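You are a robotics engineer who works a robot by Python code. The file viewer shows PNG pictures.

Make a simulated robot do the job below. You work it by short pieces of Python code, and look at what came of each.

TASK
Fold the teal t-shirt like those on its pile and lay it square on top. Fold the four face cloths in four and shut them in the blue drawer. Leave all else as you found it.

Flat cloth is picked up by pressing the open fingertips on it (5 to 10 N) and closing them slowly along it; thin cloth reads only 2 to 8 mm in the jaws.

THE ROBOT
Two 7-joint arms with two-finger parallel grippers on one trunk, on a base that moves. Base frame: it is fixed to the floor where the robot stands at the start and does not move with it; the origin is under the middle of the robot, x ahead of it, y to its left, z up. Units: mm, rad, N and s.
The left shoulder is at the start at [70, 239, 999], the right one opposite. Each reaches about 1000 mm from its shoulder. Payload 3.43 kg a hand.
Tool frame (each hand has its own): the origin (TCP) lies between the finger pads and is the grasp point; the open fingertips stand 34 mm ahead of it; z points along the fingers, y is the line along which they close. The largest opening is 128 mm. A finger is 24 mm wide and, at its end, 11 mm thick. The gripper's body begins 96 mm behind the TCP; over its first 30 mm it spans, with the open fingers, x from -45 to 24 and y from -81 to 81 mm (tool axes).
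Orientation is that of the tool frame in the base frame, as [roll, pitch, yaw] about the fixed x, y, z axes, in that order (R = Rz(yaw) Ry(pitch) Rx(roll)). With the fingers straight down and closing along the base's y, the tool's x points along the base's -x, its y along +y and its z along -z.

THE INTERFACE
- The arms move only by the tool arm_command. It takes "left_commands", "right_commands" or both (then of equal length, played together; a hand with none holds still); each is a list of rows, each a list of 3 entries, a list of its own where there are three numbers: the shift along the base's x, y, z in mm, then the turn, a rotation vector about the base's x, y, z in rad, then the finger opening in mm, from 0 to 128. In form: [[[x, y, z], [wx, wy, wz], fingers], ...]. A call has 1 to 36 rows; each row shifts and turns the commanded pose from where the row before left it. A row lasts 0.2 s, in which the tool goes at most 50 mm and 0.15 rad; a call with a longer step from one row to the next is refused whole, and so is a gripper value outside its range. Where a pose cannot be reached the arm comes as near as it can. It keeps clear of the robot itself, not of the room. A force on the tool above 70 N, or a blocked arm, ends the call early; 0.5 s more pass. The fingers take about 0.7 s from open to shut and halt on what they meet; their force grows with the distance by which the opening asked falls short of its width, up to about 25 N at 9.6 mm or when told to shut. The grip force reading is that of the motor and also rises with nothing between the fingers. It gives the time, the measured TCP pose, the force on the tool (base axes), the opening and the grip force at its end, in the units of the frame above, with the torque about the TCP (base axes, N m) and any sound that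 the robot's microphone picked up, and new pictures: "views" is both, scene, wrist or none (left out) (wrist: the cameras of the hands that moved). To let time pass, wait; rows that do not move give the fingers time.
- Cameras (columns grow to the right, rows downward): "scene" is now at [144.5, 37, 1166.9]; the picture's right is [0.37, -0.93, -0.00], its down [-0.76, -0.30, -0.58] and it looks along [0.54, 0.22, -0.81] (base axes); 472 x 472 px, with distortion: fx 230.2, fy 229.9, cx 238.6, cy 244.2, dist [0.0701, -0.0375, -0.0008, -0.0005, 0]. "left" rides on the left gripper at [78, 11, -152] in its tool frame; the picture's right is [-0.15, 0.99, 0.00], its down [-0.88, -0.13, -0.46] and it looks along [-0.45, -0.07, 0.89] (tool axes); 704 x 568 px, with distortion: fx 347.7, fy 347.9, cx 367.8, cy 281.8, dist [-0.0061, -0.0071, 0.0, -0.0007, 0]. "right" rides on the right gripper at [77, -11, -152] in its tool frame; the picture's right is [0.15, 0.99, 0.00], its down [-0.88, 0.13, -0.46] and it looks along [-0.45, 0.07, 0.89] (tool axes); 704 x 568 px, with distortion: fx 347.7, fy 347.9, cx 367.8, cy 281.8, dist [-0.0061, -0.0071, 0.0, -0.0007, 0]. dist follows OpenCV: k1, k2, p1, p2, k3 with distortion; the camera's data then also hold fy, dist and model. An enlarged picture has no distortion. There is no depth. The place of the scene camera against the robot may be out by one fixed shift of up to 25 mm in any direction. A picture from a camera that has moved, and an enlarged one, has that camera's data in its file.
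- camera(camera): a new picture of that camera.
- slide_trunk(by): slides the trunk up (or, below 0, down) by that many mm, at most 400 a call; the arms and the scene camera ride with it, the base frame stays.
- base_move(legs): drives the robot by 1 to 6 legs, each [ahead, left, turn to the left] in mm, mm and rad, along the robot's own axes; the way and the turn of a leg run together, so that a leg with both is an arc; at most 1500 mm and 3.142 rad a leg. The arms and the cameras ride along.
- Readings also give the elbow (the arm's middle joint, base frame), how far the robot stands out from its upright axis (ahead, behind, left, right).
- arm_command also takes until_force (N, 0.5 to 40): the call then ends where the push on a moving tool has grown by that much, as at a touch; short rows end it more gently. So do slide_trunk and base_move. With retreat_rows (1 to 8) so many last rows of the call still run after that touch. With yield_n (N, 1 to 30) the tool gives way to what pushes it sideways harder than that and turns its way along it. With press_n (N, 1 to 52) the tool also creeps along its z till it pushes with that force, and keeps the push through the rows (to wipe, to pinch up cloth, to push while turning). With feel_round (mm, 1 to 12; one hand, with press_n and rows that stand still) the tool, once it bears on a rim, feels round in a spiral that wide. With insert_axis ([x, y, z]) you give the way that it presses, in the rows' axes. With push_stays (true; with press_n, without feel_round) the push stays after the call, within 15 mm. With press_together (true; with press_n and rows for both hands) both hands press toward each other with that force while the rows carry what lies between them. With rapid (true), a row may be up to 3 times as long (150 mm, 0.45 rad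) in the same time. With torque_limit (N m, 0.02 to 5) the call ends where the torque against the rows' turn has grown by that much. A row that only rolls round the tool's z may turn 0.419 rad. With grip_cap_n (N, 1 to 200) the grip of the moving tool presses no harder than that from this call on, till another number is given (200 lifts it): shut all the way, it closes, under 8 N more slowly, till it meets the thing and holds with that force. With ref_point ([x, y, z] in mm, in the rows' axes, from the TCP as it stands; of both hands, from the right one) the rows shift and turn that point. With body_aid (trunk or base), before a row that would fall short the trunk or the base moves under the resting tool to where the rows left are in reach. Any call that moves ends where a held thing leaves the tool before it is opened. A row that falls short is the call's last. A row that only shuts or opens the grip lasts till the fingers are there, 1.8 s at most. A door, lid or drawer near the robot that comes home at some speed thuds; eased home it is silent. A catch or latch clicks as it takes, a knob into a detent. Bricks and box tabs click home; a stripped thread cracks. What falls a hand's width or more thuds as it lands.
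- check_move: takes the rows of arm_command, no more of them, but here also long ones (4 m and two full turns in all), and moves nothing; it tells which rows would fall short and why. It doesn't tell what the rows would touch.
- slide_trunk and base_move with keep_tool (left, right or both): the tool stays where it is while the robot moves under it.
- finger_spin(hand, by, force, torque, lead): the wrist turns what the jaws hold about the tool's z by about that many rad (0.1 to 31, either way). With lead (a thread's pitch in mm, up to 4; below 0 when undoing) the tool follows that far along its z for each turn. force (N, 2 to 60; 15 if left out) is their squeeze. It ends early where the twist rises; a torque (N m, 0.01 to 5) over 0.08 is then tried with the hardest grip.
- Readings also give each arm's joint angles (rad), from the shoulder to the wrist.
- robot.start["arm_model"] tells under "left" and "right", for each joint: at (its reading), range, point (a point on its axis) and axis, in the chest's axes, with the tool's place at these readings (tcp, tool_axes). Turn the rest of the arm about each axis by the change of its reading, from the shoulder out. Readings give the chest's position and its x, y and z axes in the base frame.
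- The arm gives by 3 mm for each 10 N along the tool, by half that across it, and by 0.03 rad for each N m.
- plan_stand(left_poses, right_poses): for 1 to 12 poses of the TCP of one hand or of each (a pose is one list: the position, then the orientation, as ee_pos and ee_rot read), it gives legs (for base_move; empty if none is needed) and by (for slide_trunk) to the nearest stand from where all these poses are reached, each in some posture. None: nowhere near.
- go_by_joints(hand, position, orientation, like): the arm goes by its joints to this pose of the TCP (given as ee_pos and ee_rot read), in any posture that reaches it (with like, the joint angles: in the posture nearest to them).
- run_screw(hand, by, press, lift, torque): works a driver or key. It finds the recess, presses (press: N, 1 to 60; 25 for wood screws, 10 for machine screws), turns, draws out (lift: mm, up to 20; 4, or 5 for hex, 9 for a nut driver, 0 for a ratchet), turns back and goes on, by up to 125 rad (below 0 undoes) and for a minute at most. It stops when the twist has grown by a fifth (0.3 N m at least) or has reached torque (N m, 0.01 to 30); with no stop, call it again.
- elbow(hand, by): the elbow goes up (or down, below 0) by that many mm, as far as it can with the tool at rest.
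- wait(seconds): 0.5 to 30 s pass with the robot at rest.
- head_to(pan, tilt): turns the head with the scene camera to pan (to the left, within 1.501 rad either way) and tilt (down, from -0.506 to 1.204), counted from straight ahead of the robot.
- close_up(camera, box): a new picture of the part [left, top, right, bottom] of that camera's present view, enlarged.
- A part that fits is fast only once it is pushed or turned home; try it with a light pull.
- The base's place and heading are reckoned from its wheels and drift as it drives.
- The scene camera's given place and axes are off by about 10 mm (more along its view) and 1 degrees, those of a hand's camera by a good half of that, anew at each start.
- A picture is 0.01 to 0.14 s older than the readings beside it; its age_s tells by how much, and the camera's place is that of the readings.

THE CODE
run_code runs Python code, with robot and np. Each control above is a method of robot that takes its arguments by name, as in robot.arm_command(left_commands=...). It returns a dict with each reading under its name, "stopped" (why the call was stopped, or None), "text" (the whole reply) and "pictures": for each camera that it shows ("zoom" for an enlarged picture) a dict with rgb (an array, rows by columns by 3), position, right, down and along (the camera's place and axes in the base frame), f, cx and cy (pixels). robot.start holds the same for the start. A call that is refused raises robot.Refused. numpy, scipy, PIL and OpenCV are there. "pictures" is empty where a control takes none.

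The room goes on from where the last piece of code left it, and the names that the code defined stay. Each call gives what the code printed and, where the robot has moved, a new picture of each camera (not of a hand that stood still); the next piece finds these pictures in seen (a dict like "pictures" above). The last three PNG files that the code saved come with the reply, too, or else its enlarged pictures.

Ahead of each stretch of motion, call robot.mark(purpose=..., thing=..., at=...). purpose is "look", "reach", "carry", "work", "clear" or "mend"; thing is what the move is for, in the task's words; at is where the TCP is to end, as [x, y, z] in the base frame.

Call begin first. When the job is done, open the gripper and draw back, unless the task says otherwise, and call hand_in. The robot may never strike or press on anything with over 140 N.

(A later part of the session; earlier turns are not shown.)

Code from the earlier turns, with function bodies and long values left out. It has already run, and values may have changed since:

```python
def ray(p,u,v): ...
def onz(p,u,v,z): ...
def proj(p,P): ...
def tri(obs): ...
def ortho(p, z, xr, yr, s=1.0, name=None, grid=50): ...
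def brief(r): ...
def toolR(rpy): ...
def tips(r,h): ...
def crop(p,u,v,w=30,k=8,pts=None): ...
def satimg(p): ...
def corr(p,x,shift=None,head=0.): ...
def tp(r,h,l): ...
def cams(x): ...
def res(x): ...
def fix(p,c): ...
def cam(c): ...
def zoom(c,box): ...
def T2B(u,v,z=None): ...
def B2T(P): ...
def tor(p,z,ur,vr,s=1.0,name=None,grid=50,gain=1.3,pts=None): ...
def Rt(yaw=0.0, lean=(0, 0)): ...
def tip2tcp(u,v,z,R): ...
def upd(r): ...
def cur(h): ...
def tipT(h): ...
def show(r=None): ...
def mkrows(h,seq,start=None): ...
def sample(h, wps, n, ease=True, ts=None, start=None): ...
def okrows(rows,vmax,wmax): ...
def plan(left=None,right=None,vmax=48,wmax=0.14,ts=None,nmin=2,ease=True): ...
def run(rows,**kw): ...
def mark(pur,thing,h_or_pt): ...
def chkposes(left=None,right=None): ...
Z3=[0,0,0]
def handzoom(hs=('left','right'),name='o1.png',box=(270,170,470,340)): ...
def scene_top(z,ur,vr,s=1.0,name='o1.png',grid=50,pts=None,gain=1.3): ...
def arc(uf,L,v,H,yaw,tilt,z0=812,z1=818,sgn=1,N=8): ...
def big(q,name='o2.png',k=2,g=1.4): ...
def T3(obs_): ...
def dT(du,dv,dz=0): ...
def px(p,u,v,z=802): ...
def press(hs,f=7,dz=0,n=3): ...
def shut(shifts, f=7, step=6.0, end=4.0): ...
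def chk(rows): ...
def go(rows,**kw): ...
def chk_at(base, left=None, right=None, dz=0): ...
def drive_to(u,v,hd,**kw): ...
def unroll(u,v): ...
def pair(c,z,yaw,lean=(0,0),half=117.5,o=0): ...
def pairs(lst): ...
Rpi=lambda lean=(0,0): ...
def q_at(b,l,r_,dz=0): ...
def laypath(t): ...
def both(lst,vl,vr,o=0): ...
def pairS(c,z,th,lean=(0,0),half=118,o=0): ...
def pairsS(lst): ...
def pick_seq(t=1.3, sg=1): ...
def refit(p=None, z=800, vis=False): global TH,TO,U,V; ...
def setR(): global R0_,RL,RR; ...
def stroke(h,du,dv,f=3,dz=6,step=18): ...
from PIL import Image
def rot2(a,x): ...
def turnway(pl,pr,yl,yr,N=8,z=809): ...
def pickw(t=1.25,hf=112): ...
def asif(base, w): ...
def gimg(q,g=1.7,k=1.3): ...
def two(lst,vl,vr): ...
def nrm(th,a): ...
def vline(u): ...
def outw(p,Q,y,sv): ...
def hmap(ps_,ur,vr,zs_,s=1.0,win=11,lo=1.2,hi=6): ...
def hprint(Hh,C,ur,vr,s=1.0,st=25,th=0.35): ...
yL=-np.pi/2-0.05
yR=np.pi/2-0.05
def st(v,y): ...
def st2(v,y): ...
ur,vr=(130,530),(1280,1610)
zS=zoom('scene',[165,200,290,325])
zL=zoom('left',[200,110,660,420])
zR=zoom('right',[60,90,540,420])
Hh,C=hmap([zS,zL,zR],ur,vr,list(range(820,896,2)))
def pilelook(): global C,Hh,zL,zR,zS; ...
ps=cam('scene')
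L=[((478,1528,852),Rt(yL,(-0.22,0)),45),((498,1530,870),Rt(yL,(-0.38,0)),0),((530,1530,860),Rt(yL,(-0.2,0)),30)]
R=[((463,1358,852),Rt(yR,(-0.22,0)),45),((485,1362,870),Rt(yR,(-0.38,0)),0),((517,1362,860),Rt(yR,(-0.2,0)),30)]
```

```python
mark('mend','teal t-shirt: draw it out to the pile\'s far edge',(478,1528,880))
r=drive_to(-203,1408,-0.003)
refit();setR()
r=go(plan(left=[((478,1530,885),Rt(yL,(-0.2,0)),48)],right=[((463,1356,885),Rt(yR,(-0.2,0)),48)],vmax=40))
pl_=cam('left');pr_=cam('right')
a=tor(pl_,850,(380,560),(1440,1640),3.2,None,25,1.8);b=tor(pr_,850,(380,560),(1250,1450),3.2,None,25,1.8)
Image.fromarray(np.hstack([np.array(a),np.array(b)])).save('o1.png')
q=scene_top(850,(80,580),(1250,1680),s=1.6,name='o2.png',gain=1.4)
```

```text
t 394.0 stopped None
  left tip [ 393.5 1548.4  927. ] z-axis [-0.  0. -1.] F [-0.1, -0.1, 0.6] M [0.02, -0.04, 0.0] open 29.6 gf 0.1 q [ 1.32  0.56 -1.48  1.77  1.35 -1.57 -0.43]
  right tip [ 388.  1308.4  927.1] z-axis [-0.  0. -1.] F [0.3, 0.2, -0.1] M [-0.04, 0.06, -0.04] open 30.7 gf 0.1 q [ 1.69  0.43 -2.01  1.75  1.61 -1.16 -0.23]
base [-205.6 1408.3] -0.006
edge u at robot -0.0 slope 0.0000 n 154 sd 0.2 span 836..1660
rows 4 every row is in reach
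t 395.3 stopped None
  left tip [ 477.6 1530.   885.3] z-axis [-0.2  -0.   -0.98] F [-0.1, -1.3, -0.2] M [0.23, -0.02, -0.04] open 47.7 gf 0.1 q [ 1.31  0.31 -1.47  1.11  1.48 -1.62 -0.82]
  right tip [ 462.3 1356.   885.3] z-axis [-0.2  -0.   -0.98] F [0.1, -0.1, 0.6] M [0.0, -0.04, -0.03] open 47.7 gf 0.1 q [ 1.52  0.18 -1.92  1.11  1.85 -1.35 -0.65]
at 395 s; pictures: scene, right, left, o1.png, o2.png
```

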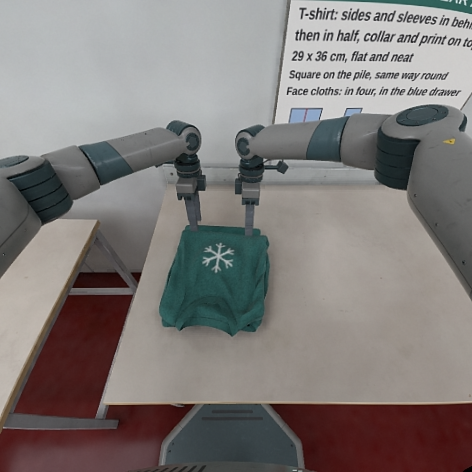

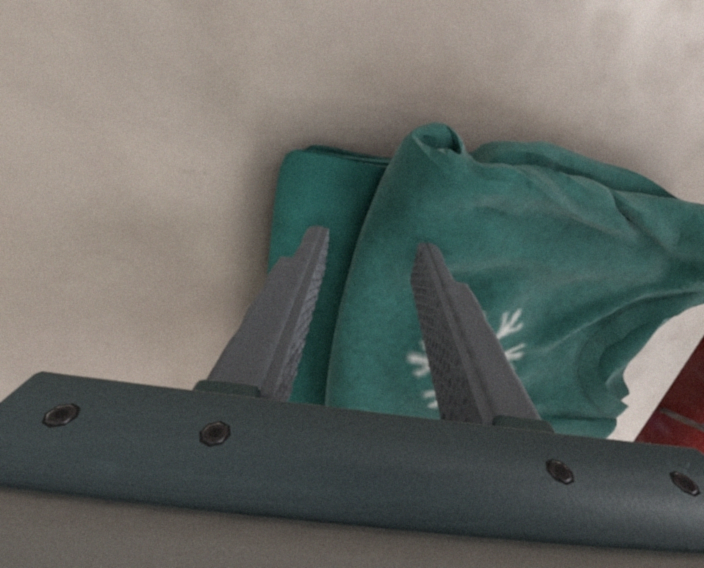

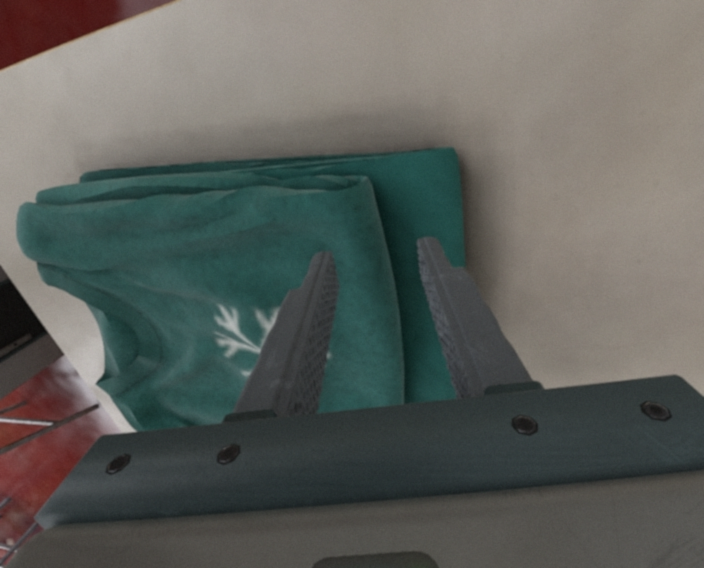

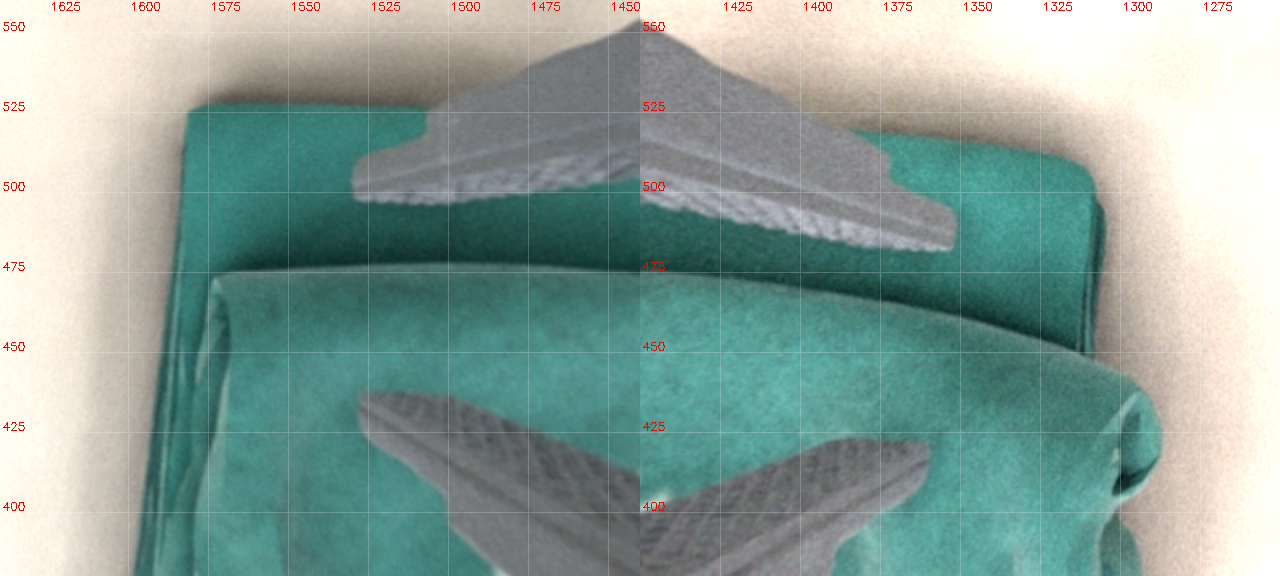

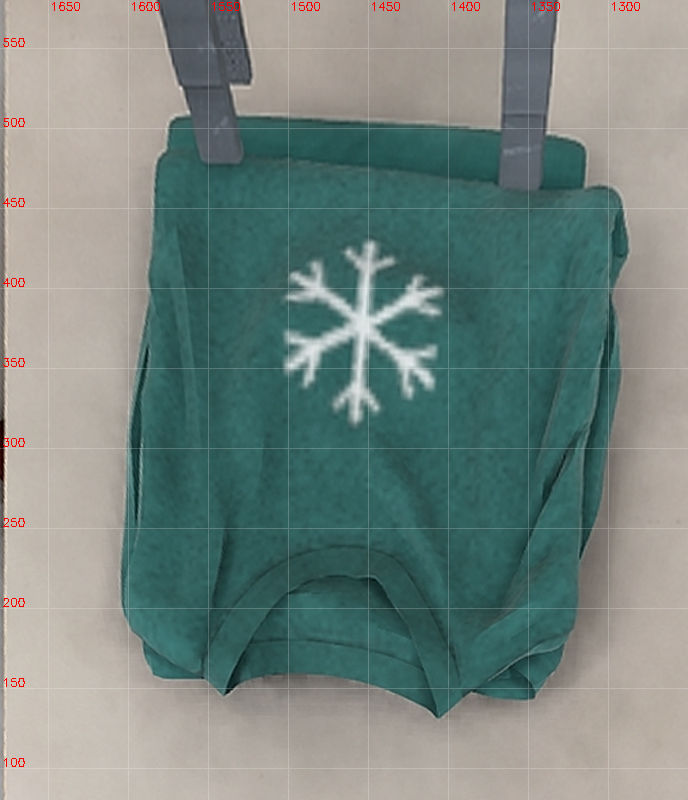

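```python
r=go(plan(left=[((473,1532,853),Rt(yL,(-0.2,0)),48)],right=[((454,1349,853),Rt(yR-0.1,(-0.2,0.02)),48)],vmax=20))
r=press(['left','right'],7,0,4)
handzoom(name='o1.png',box=(240,140,500,350))
r=shut({'left':(-1,0),'right':(-1,0.1)},f=7,step=6,end=10)
handzoom(name='o2.png',box=(240,140,500,350))
```

```text
rows 2 every row is in reach
t 396.5 stopped None
  left tip [ 473.6 1532.4  852.8] z-axis [-0.19  0.   -0.98] F [0.3, -0.6, 0.1] M [0.11, 0.04, -0.03] open 47.7 gf 0.1 q [ 1.26  0.31 -1.48  1.1   1.44 -1.57 -0.84]
  right tip [ 454.3 1349.   852.9] z-axis [-0.2   0.02 -0.98] F [0.9, -0.4, 1.1] M [0.1, 0.08, -0.05] open 47.7 gf 0.1 q [ 1.48  0.2  -1.95  1.12  1.84 -1.28 -0.56]
t 398.0 stopped None
  left tip [ 472.  1532.1  843.7] z-axis [-0.19  0.01 -0.98] F [0.8, -0.5, 5.7] M [0.22, -0.07, -0.02] open 47.7 gf 0.0 q [ 1.25  0.3  -1.48  1.1   1.43 -1.56 -0.84]
  right tip [ 452.7 1349.   847.4] z-axis [-0.2   0.02 -0.98] F [1.7, 0.7, 1.6] M [-0.05, 0.23, -0.01] open 47.5 gf 0.1 q [ 1.47  0.2  -1.95  1.12  1.84 -1.28 -0.56]
t 399.2 stopped None
  left tip [ 472.1 1532.1  843.3] z-axis [-0.19  0.01 -0.98] F [0.8, -0.8, 7.2] M [0.32, -0.06, -0.06] open 47.7 gf 0.1 q [ 1.25  0.3  -1.48  1.09  1.43 -1.56 -0.84]
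  right tip [ 452.2 1349.2  844.7] z-axis [-0.2   0.02 -0.98] F [1.8, -0.1, 3.0] M [0.11, 0.19, -0.05] open 47.5 gf 0.0 q [ 1.47  0.19 -1.95  1.11  1.83 -1.28 -0.56]
t 399.9 stopped None
  left tip [ 471.9 1532.   843. ] z-axis [-0.19  0.01 -0.98] F [1.4, -0.4, 6.1] M [0.31, -0.01, -0.04] open 47.7 gf 0.1 q [ 1.25  0.3  -1.48  1.09  1.43 -1.56 -0.84]
  right tip [ 452.4 1349.1  844. ] z-axis [-0.2   0.02 -0.98] F [0.5, -0.8, 6.0] M [0.08, 0.14, -0.06] open 47.2 gf 0.2 q [ 1.46  0.19 -1.95  1.11  1.83 -1.28 -0.56]
t 406.8 stopped None
  left tip [ 454.8 1531.2  847.8] z-axis [-0.18  0.01 -0.98] F [2.6, -0.8, 6.7] M [0.18, -0.06, -0.03] open 8.4 gf 17.4 q [ 1.24  0.34 -1.48  1.2   1.42 -1.57 -0.77]
  right tip [ 434.5 1349.9  846.9] z-axis [-0.2   0.02 -0.98] F [3.4, 0.2, 6.5] M [0.0, 0.06, -0.02] open 8.8 gf 8.3 q [ 1.48  0.22 -1.95  1.22  1.81 -1.26 -0.49]
at 407 s; pictures: scene, right, left, o1.png, o2.png
```

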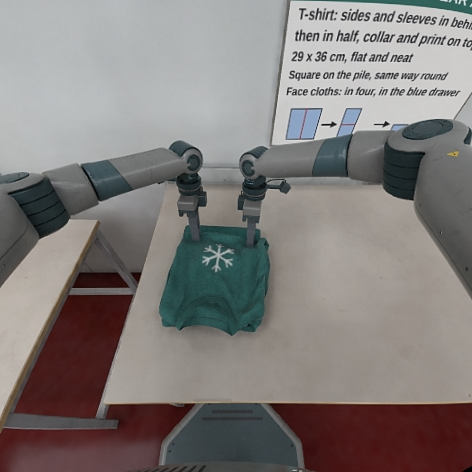

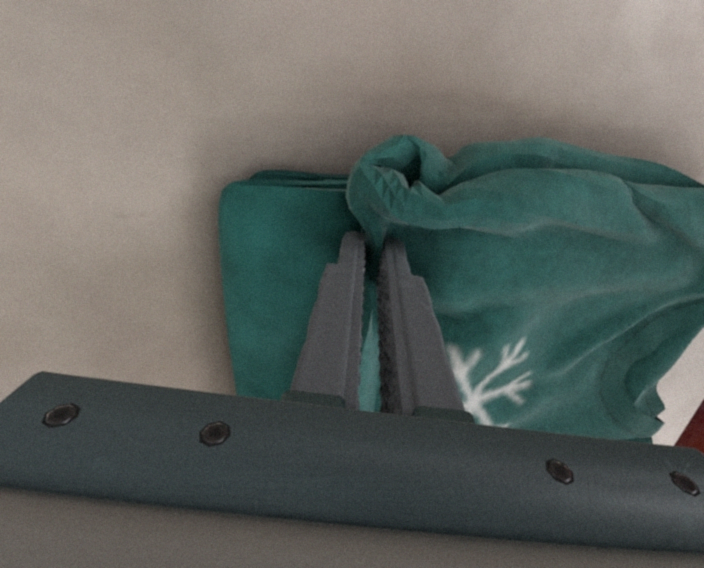

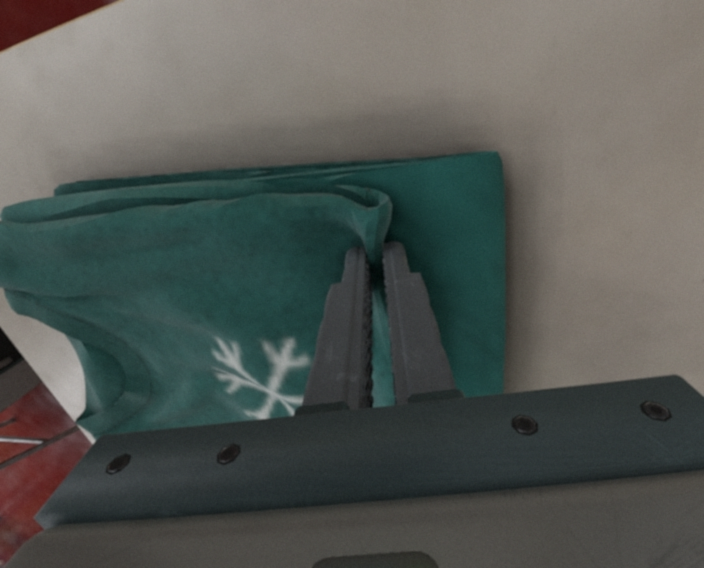

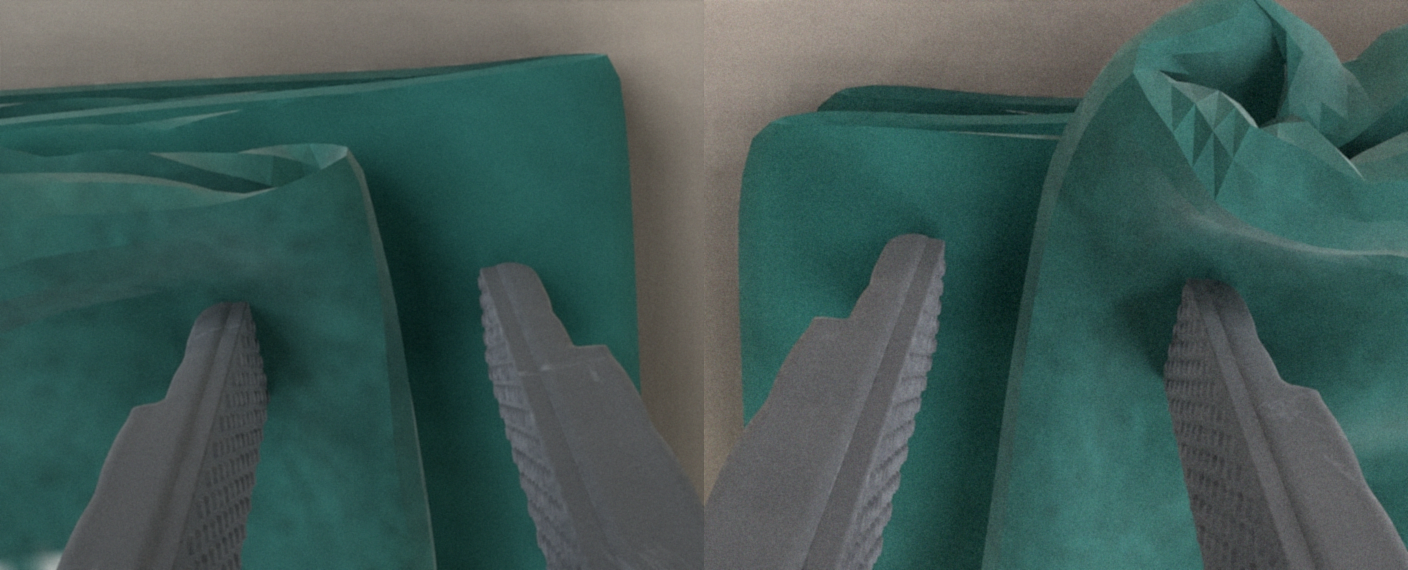

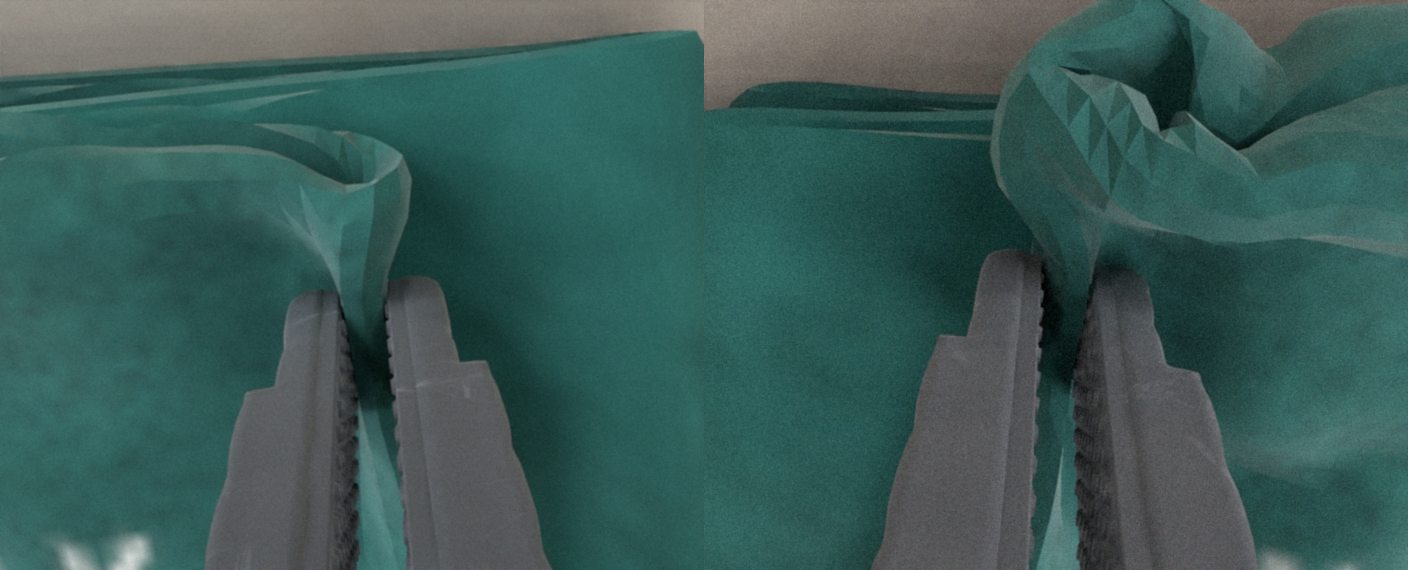

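```python
r=go(plan(left=[((460,1532,866),Rt(yL,(-0.25,0)),0),((494,1534,868),Rt(yL,(-0.36,0)),0)],right=[((441,1350,866),Rt(yR-0.08,(-0.25,0.02)),0),((480,1352,868),Rt(yR-0.02,(-0.36,0.01)),0)],vmax=12))
q=scene_top(850,(80,580),(1250,1680),s=1.8,name='o1.png',gain=1.4)
handzoom(name='o2.png',box=(0,0,704,568))
```

```text
rows 7 every row is in reach
t 408.9 stopped None
  left tip [ 493.1 1534.5  865.7] z-axis [-0.36  0.   -0.93] F [0.2, -1.5, -0.5] M [0.23, 0.09, -0.12] open 7.8 gf 15.5 q [ 1.3   0.12 -1.45  0.63  1.52 -1.72 -1.11]
  right tip [ 479.4 1352.8  864.4] z-axis [-0.35  0.01 -0.94] F [0.1, -0.6, 1.0] M [0.07, 0.0, -0.07] open 6.7 gf 3.0 q [ 1.41  0.03 -1.87  0.64  1.93 -1.55 -0.92]
at 409 s; pictures: scene, right, left, o1.png, o2.png
```

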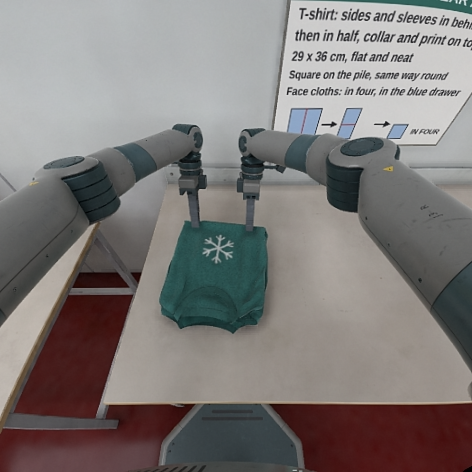

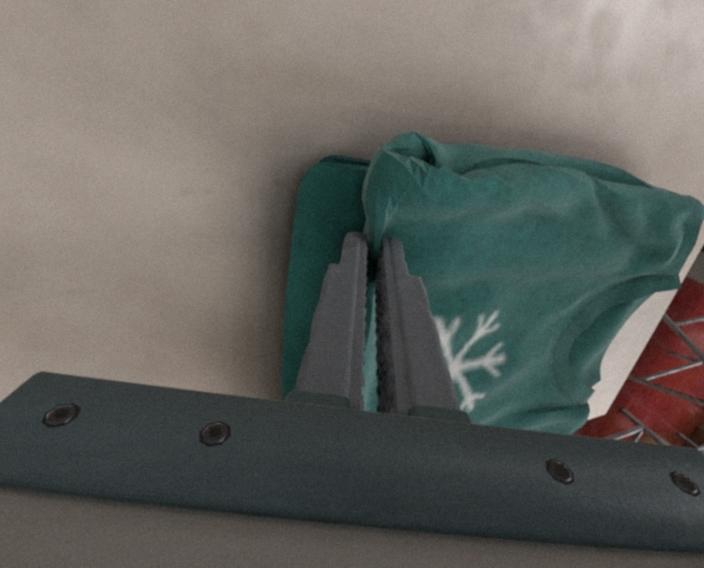

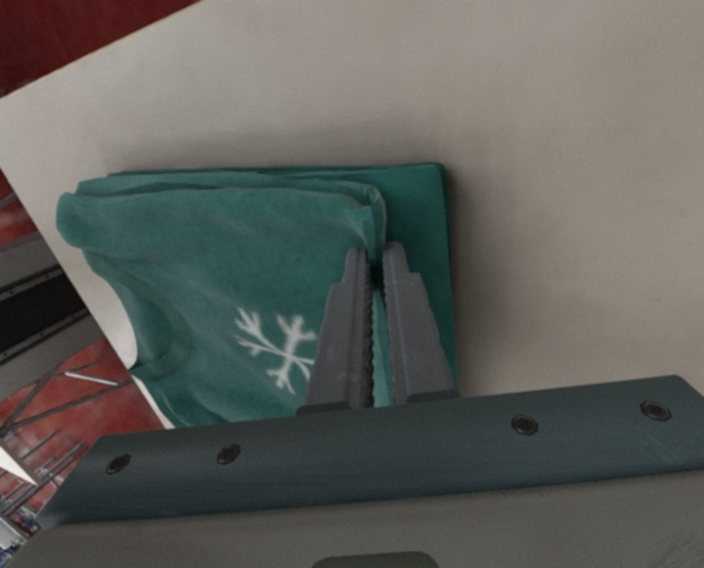

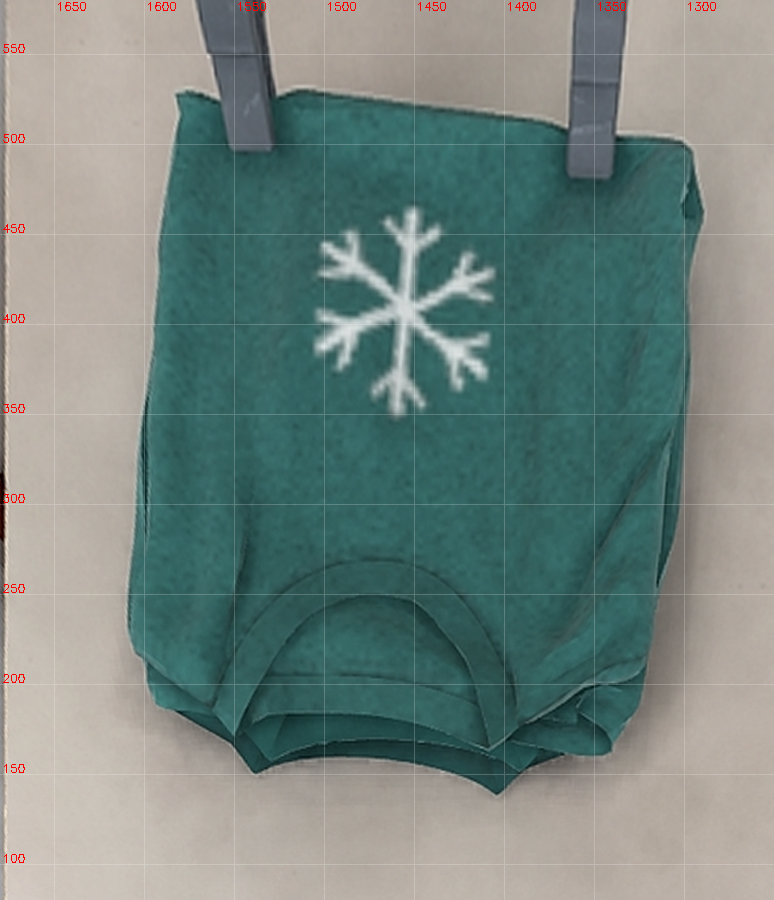

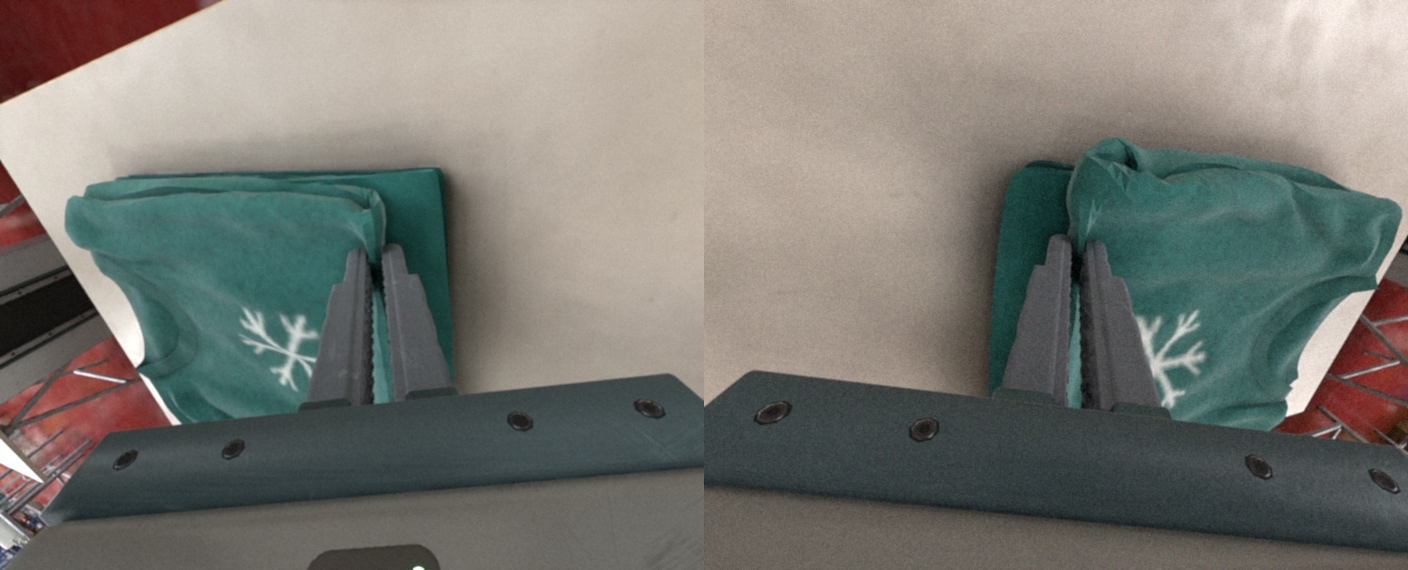

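```python
r=go(plan(left=[((497,1538,855),Rt(yL,(-0.34,0)),0)],right=[((488,1358,855),Rt(yR,(-0.34,0)),0)],vmax=8))
r=go({h:[[dT(4,0,-1),Z3,16],[dT(4,0,-1),Z3,24],[dT(3,0,0),Z3,30],[Z3,Z3,30]] for h in('left','right')})
handzoom(name='o3.png',box=(240,140,500,350))
mark('clear','teal t-shirt',(470,1580,930))
r=go(plan(left=[((520,1539,872),Rt(yL,(-0.22,0)),30),((505,1555,915),Rt(yL,(-0.08,0)),30),((440,1580,935),Rt(yL),30)],right=[((511,1358,872),Rt(yR,(-0.22,0)),30),((497,1340,915),Rt(yR,(-0.08,0)),30),((435,1315,935),Rt(yR),30)],vmax=30))
zS=zoom('scene',[150,210,290,350]);zL=zoom('left',[60,100,600,420]);zR=zoom('right',[150,80,680,420])
Hh,C=hmap([zS,zL,zR],ur,vr,list(range(820,896,2)))
hprint(Hh,C,ur,vr,th=0.25)
Image.fromarray(np.hstack([gimg(zL,1.8,1),gimg(zR,1.8,1)])).save('o2.png')
tor(zS,850,(80,580),(1250,1680),1.8,'o1.png',50,1.5);
```

```text
rows 2 every row is in reach
t 410.8 stopped None
  left tip [ 496.6 1538.4  854.3] z-axis [-0.34 -0.   -0.94] F [-0.2, -1.5, 0.7] M [0.17, -0.03, -0.05] open 7.8 gf 15.7 q [ 1.28  0.13 -1.45  0.64  1.5  -1.68 -1.11]
  right tip [ 487.4 1358.3  855.3] z-axis [-0.34 -0.   -0.94] F [0.4, -0.7, 1.6] M [0.05, 0.01, -0.04] open 6.9 gf 3.1 q [ 1.39 -0.03 -1.87  0.55  1.91 -1.55 -0.98]
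rows 4 every row is in reach
t 413.3 stopped None
  left tip [ 507.1 1538.6  852.4] z-axis [-0.34 -0.01 -0.94] F [0.2, -1.3, -0.2] M [0.23, 0.05, -0.1] open 29.6 gf 0.0 q [ 1.29  0.07 -1.45  0.49  1.5  -1.68 -1.2 ]
  right tip [ 500.  1359.4  852.5] z-axis [-0.33 -0.   -0.94] F [0.2, -0.5, 0.7] M [0.08, -0.02, -0.04] open 29.8 gf 0.8 q [ 1.36 -0.12 -1.87  0.32  1.9  -1.59 -1.1 ]
rows 7 every row is in reach
t 416.3 stopped None
  left tip [ 439.9 1579.9  935.7] z-axis [-0.  0. -1.] F [-0.2, -0.2, 0.4] M [0.04, -0.04, 0.0] open 29.6 gf 0.1 q [ 1.33  0.57 -1.44  1.62  1.36 -1.58 -0.59]
  right tip [ 432.9 1313.7  936. ] z-axis [-0.01  0.   -1.  ] F [0.1, 0.7, -0.4] M [-0.12, 0.01, -0.03] open 29.8 gf 0.1 q [ 1.66  0.39 -1.95  1.58  1.65 -1.22 -0.36]
   u|v 1598 1573 1548 1523 1498 1473 1448 1423 1398 1373 1348 1323 1298
   518    .  848  848  846  842  838  840  840  832  840  844  844    .
   493  844  844    .    .    .    .  820  840  840    .  846    .    .
   468  846  872    .    .    .  860  858  854  826    .    .    .    .
   443  844  844  862  868  868  864  858  856  854    .    .  886    .
   418  842    .    .  870  868  866  860  858  858    .    .    .  856
   393  836    .  830  870  870  868  858  858  858    .    .    .  858
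   368  840    .  862    .    .    .  858    .    .    .  862  860  860
   343  860  860  860    .    .    .    .    .    .    .  862  854  852
   318  860  858    .    .    .    .  848    .    .    .  870  858  856
   293  860  856  858  858  850  846  846  846  858  860  868  856  856
   268  860    .  820  860  848  846  846  846  846  860  870  856  856
   243  860    .  862    .  850  848  848  848  846  866  870    .  828
   218  836    .  836  850  850  860  852  852  852    .    .  844  836
   193  838  840  838  842  842  852  852  852  854    .    .    .    .
   168    .    .  820  822  824  824  850  820  832  836    .    .    .
   143    .    .  820  822  824  824  820  820  830    .    .    .    .
at 416 s; pictures: scene, right, left, o3.png, o2.png, o1.png
```

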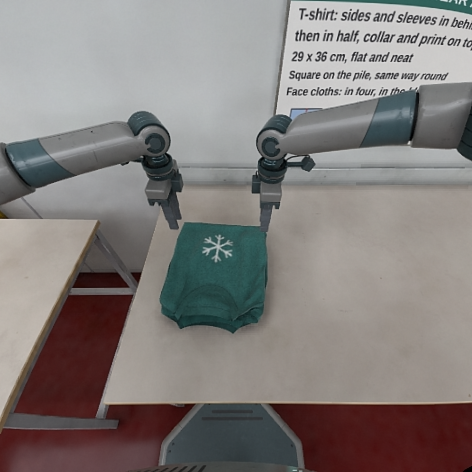

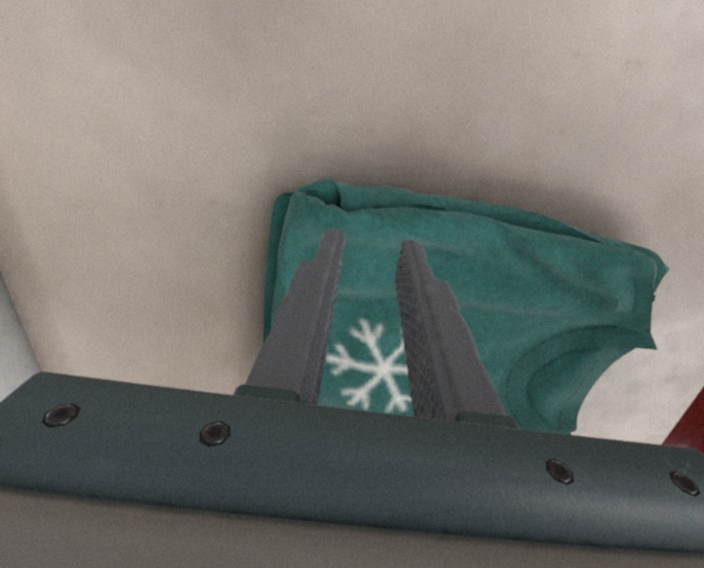

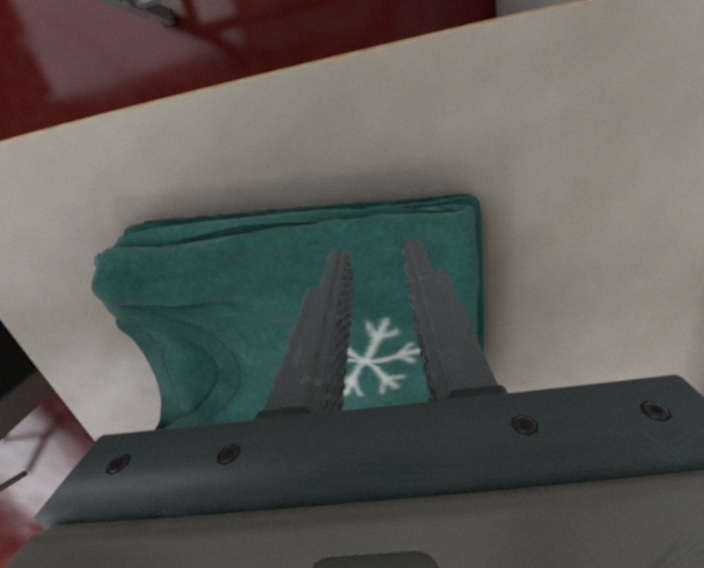

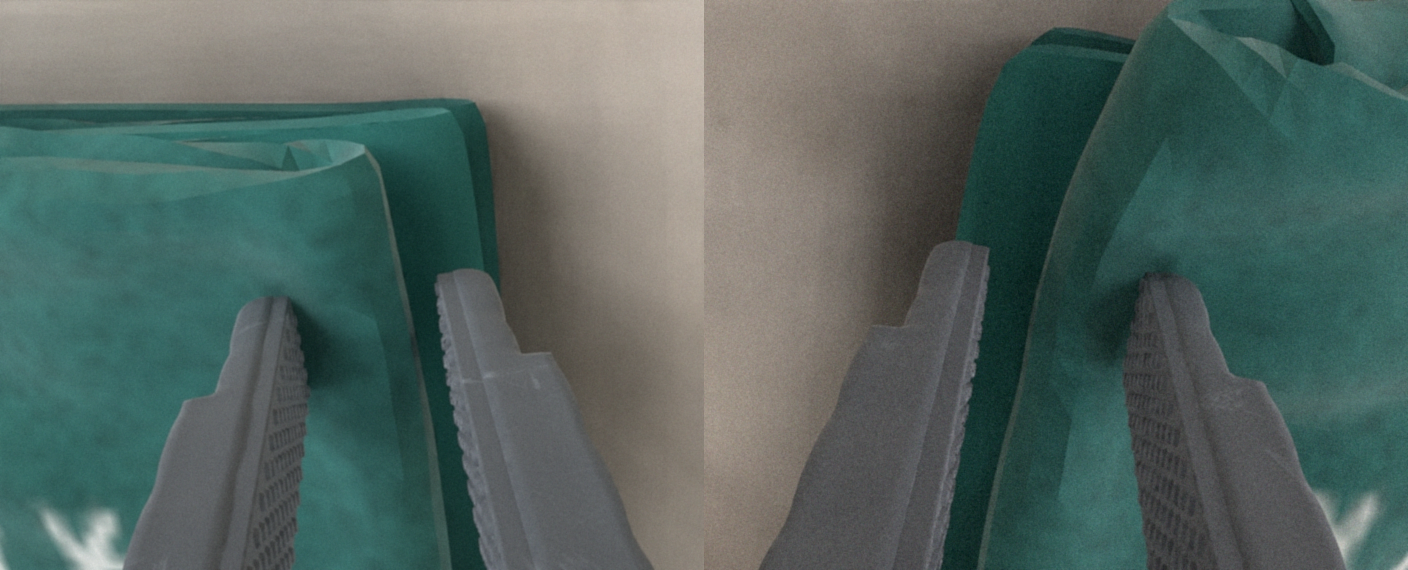

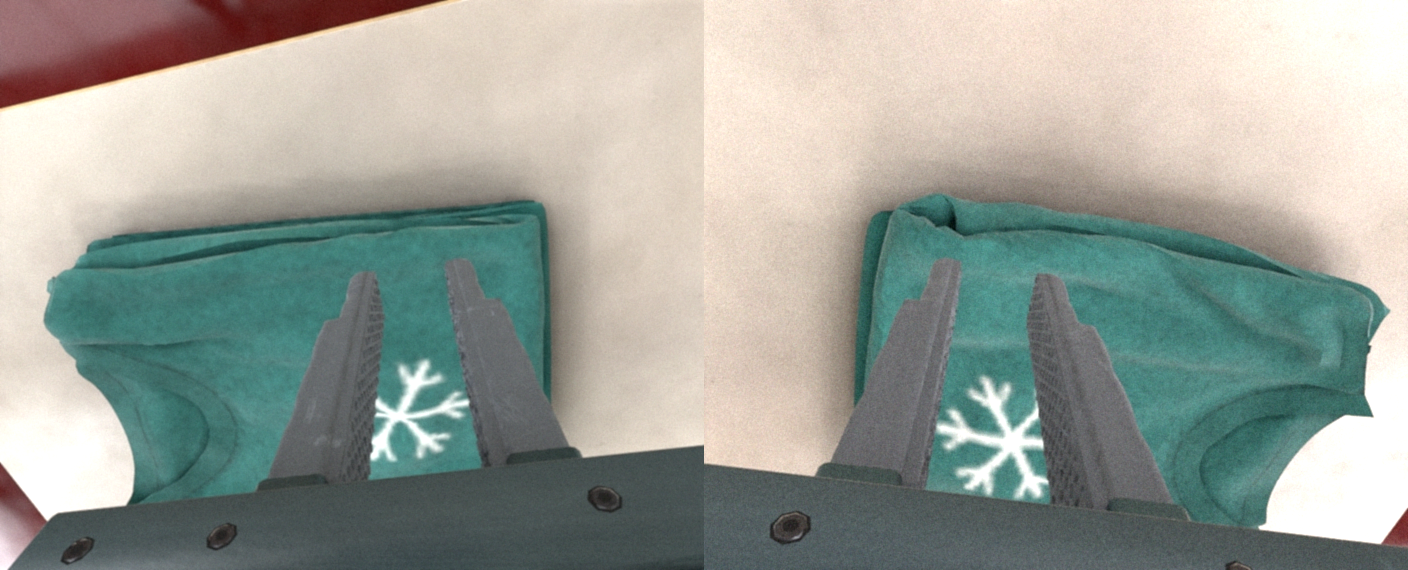

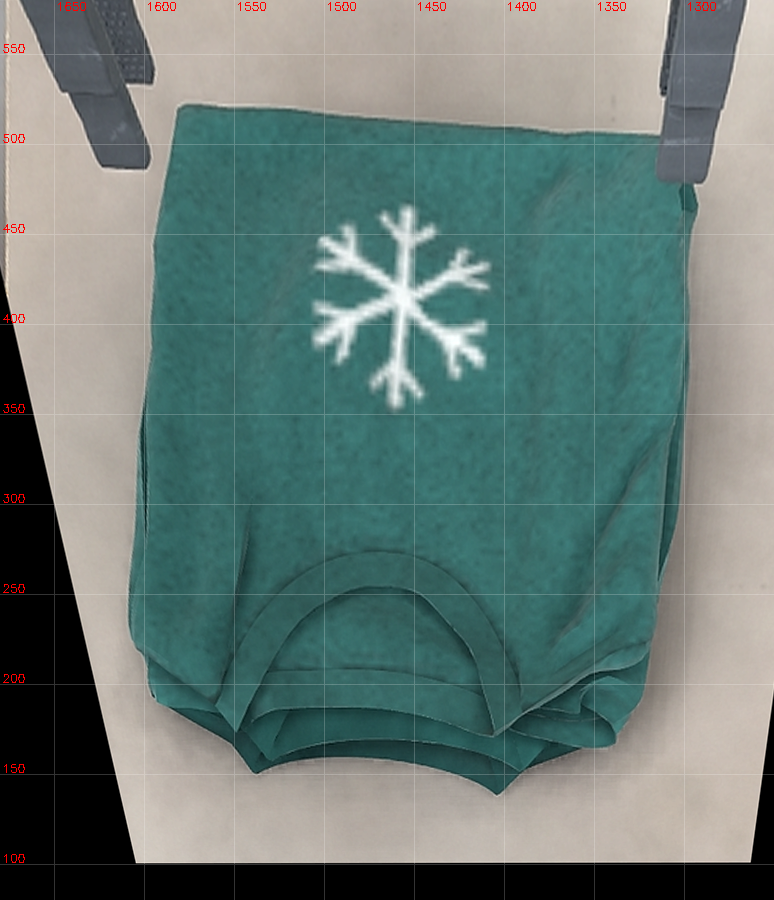

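```python
mark('reach','yellow face cloth',(325,320,935))
r=drive_to(-320,150,0)
refit();setR();show()
print(r['stands out'],B2T(r['left_elbow']),B2T(r['right_elbow']))
q=scene_top(803,(-80,700),(-300,520),s=1.15,name='o1.png',gain=1.2)
```

```text
t 422.9 stopped None
  left tip [348.6 354.1 935.6] z-axis [ 0.  0. -1.] F [-0.3, -0.6, 0.4] M [0.08, -0.07, 0.01] open 29.6 gf 0.0 q [ 1.33  0.57 -1.44  1.62  1.36 -1.58 -0.59]
  right tip [355.2  87.7 936.1] z-axis [-0.01  0.   -1.  ] F [0.4, 0.3, -0.1] M [-0.06, 0.04, -0.02] open 29.8 gf 0.1 q [ 1.66  0.39 -1.95  1.58  1.65 -1.22 -0.36]
base [-286.4  151.1] 0.049
edge u at robot 4.2 slope -0.0108 n 126 sd 0.4 span -178..765
t 422.9 stopped None
  left tip [346.5 350.4 935.6] z-axis [ 0.  0. -1.] F [-0.3, -0.6, 0.4] M [0.08, -0.07, 0.01] open 29.6 gf 0.0 q [ 1.33  0.57 -1.44  1.62  1.36 -1.58 -0.59]
  right tip [350.3  83.9 936.1] z-axis [-0.01  0.   -1.  ] F [0.4, 0.3, -0.1] M [-0.06, 0.04, -0.02] open 29.8 gf 0.1 q [ 1.66  0.39 -1.95  1.58  1.65 -1.22 -0.36]
[710.0, 300.0, 520.0, 460.0] [ 130.635  613.755 1213.   ] [ 200.164 -201.852 1322.   ]
at 423 s; pictures: scene, right, left, o1.png
```

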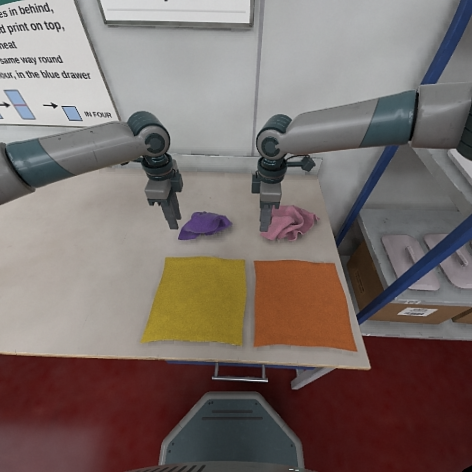

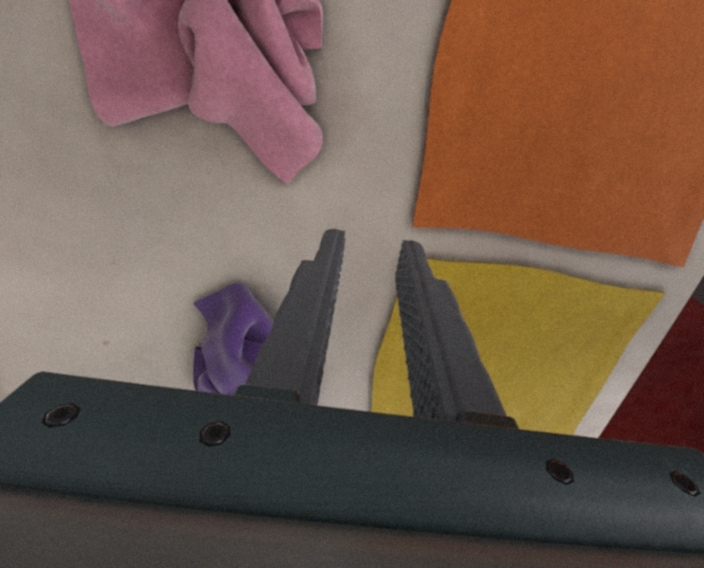

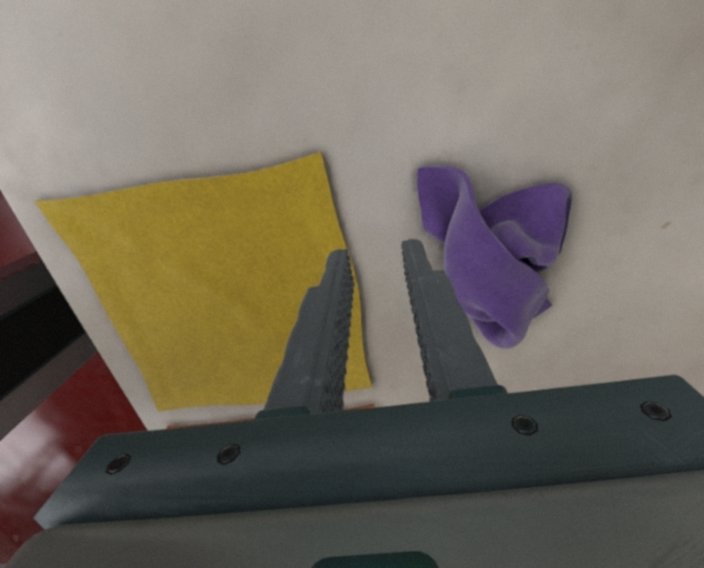

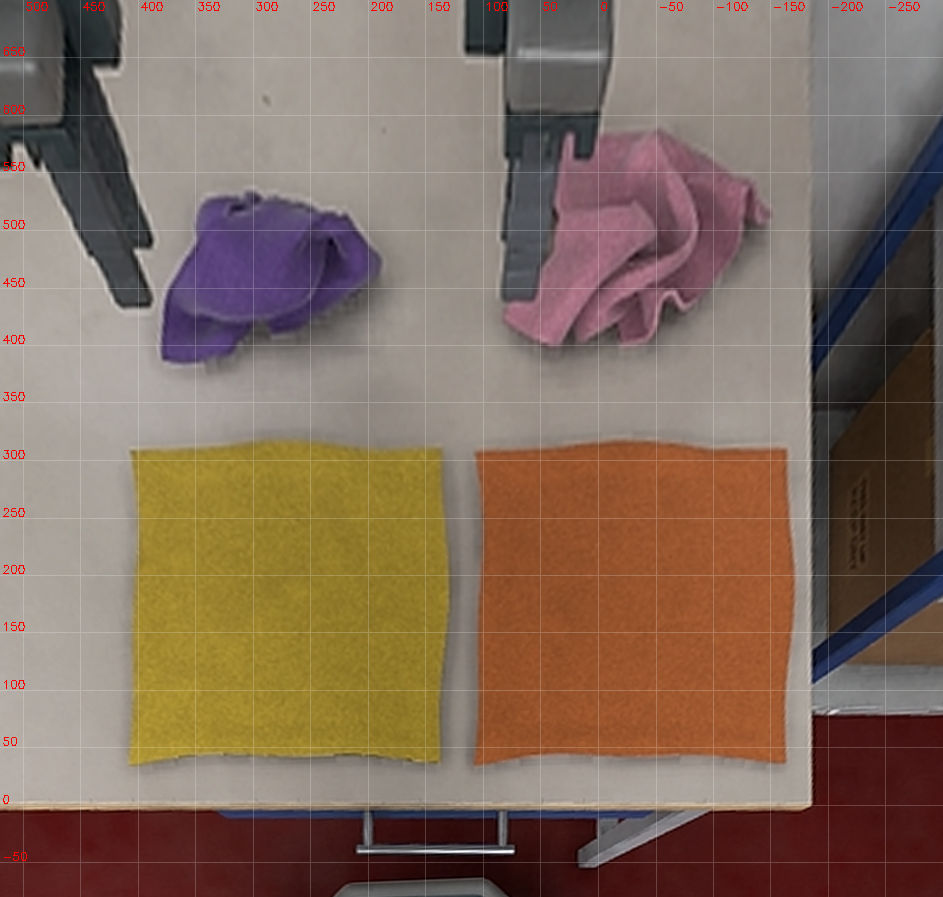

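```python
ps=cam('scene');pl_=cam('left');pr_=cam('right')
print('yellow L cam',[px(pl_,*p).round(1) for p in [(322,152),(37,201),(372,386),(158,409)]])
print('yellow R cam',[px(pr_,*p).round(1) for p in [(664,293)]],'orange',[px(pr_,*p).round(1) for p in [(413,226),(684,266)]])
print('shelf floor edge',px(ps,365,335,0),px(ps,460,340,0),'post ray',px(ps,358,320,0),px(ps,358,320,300),px(ps,470,230,800),px(ps,470,230,1000),'cam',B2T(ps['position']))
big(zoom('scene',[320,120,472,370]),'o1.png',2,1.4)
big(zoom('scene',[150,330,340,420]),'o2.png',2,1.6)
big(zoom('scene',[170,180,330,270]),'o3.png',2.4,1.4)
```

```text
yellow L cam [array([309.2, 404.3, 802. ]), array([ 38.1, 406.3, 802. ]), array([310.5, 137.3, 802. ]), array([ 39.2, 141.1, 802. ])]
yellow R cam [array([ 37.4, 136.6, 802. ])] orange [array([306.6, 104.1, 802. ]), array([ 33.4, 105.3, 802. ])]
shelf floor edge [ 328.3 -617.2   -0. ] [  326.  -1173.6    -0. ] post ray [ 418.1 -601.1    0. ] [ 306.8 -446.8  300. ] [ 481.4 -692.7  800. ] [ 297.8 -436.9 1000. ] cam [-122.638  148.633 1457.944]
at 423 s; pictures: o1.png, o2.png, o3.png
```

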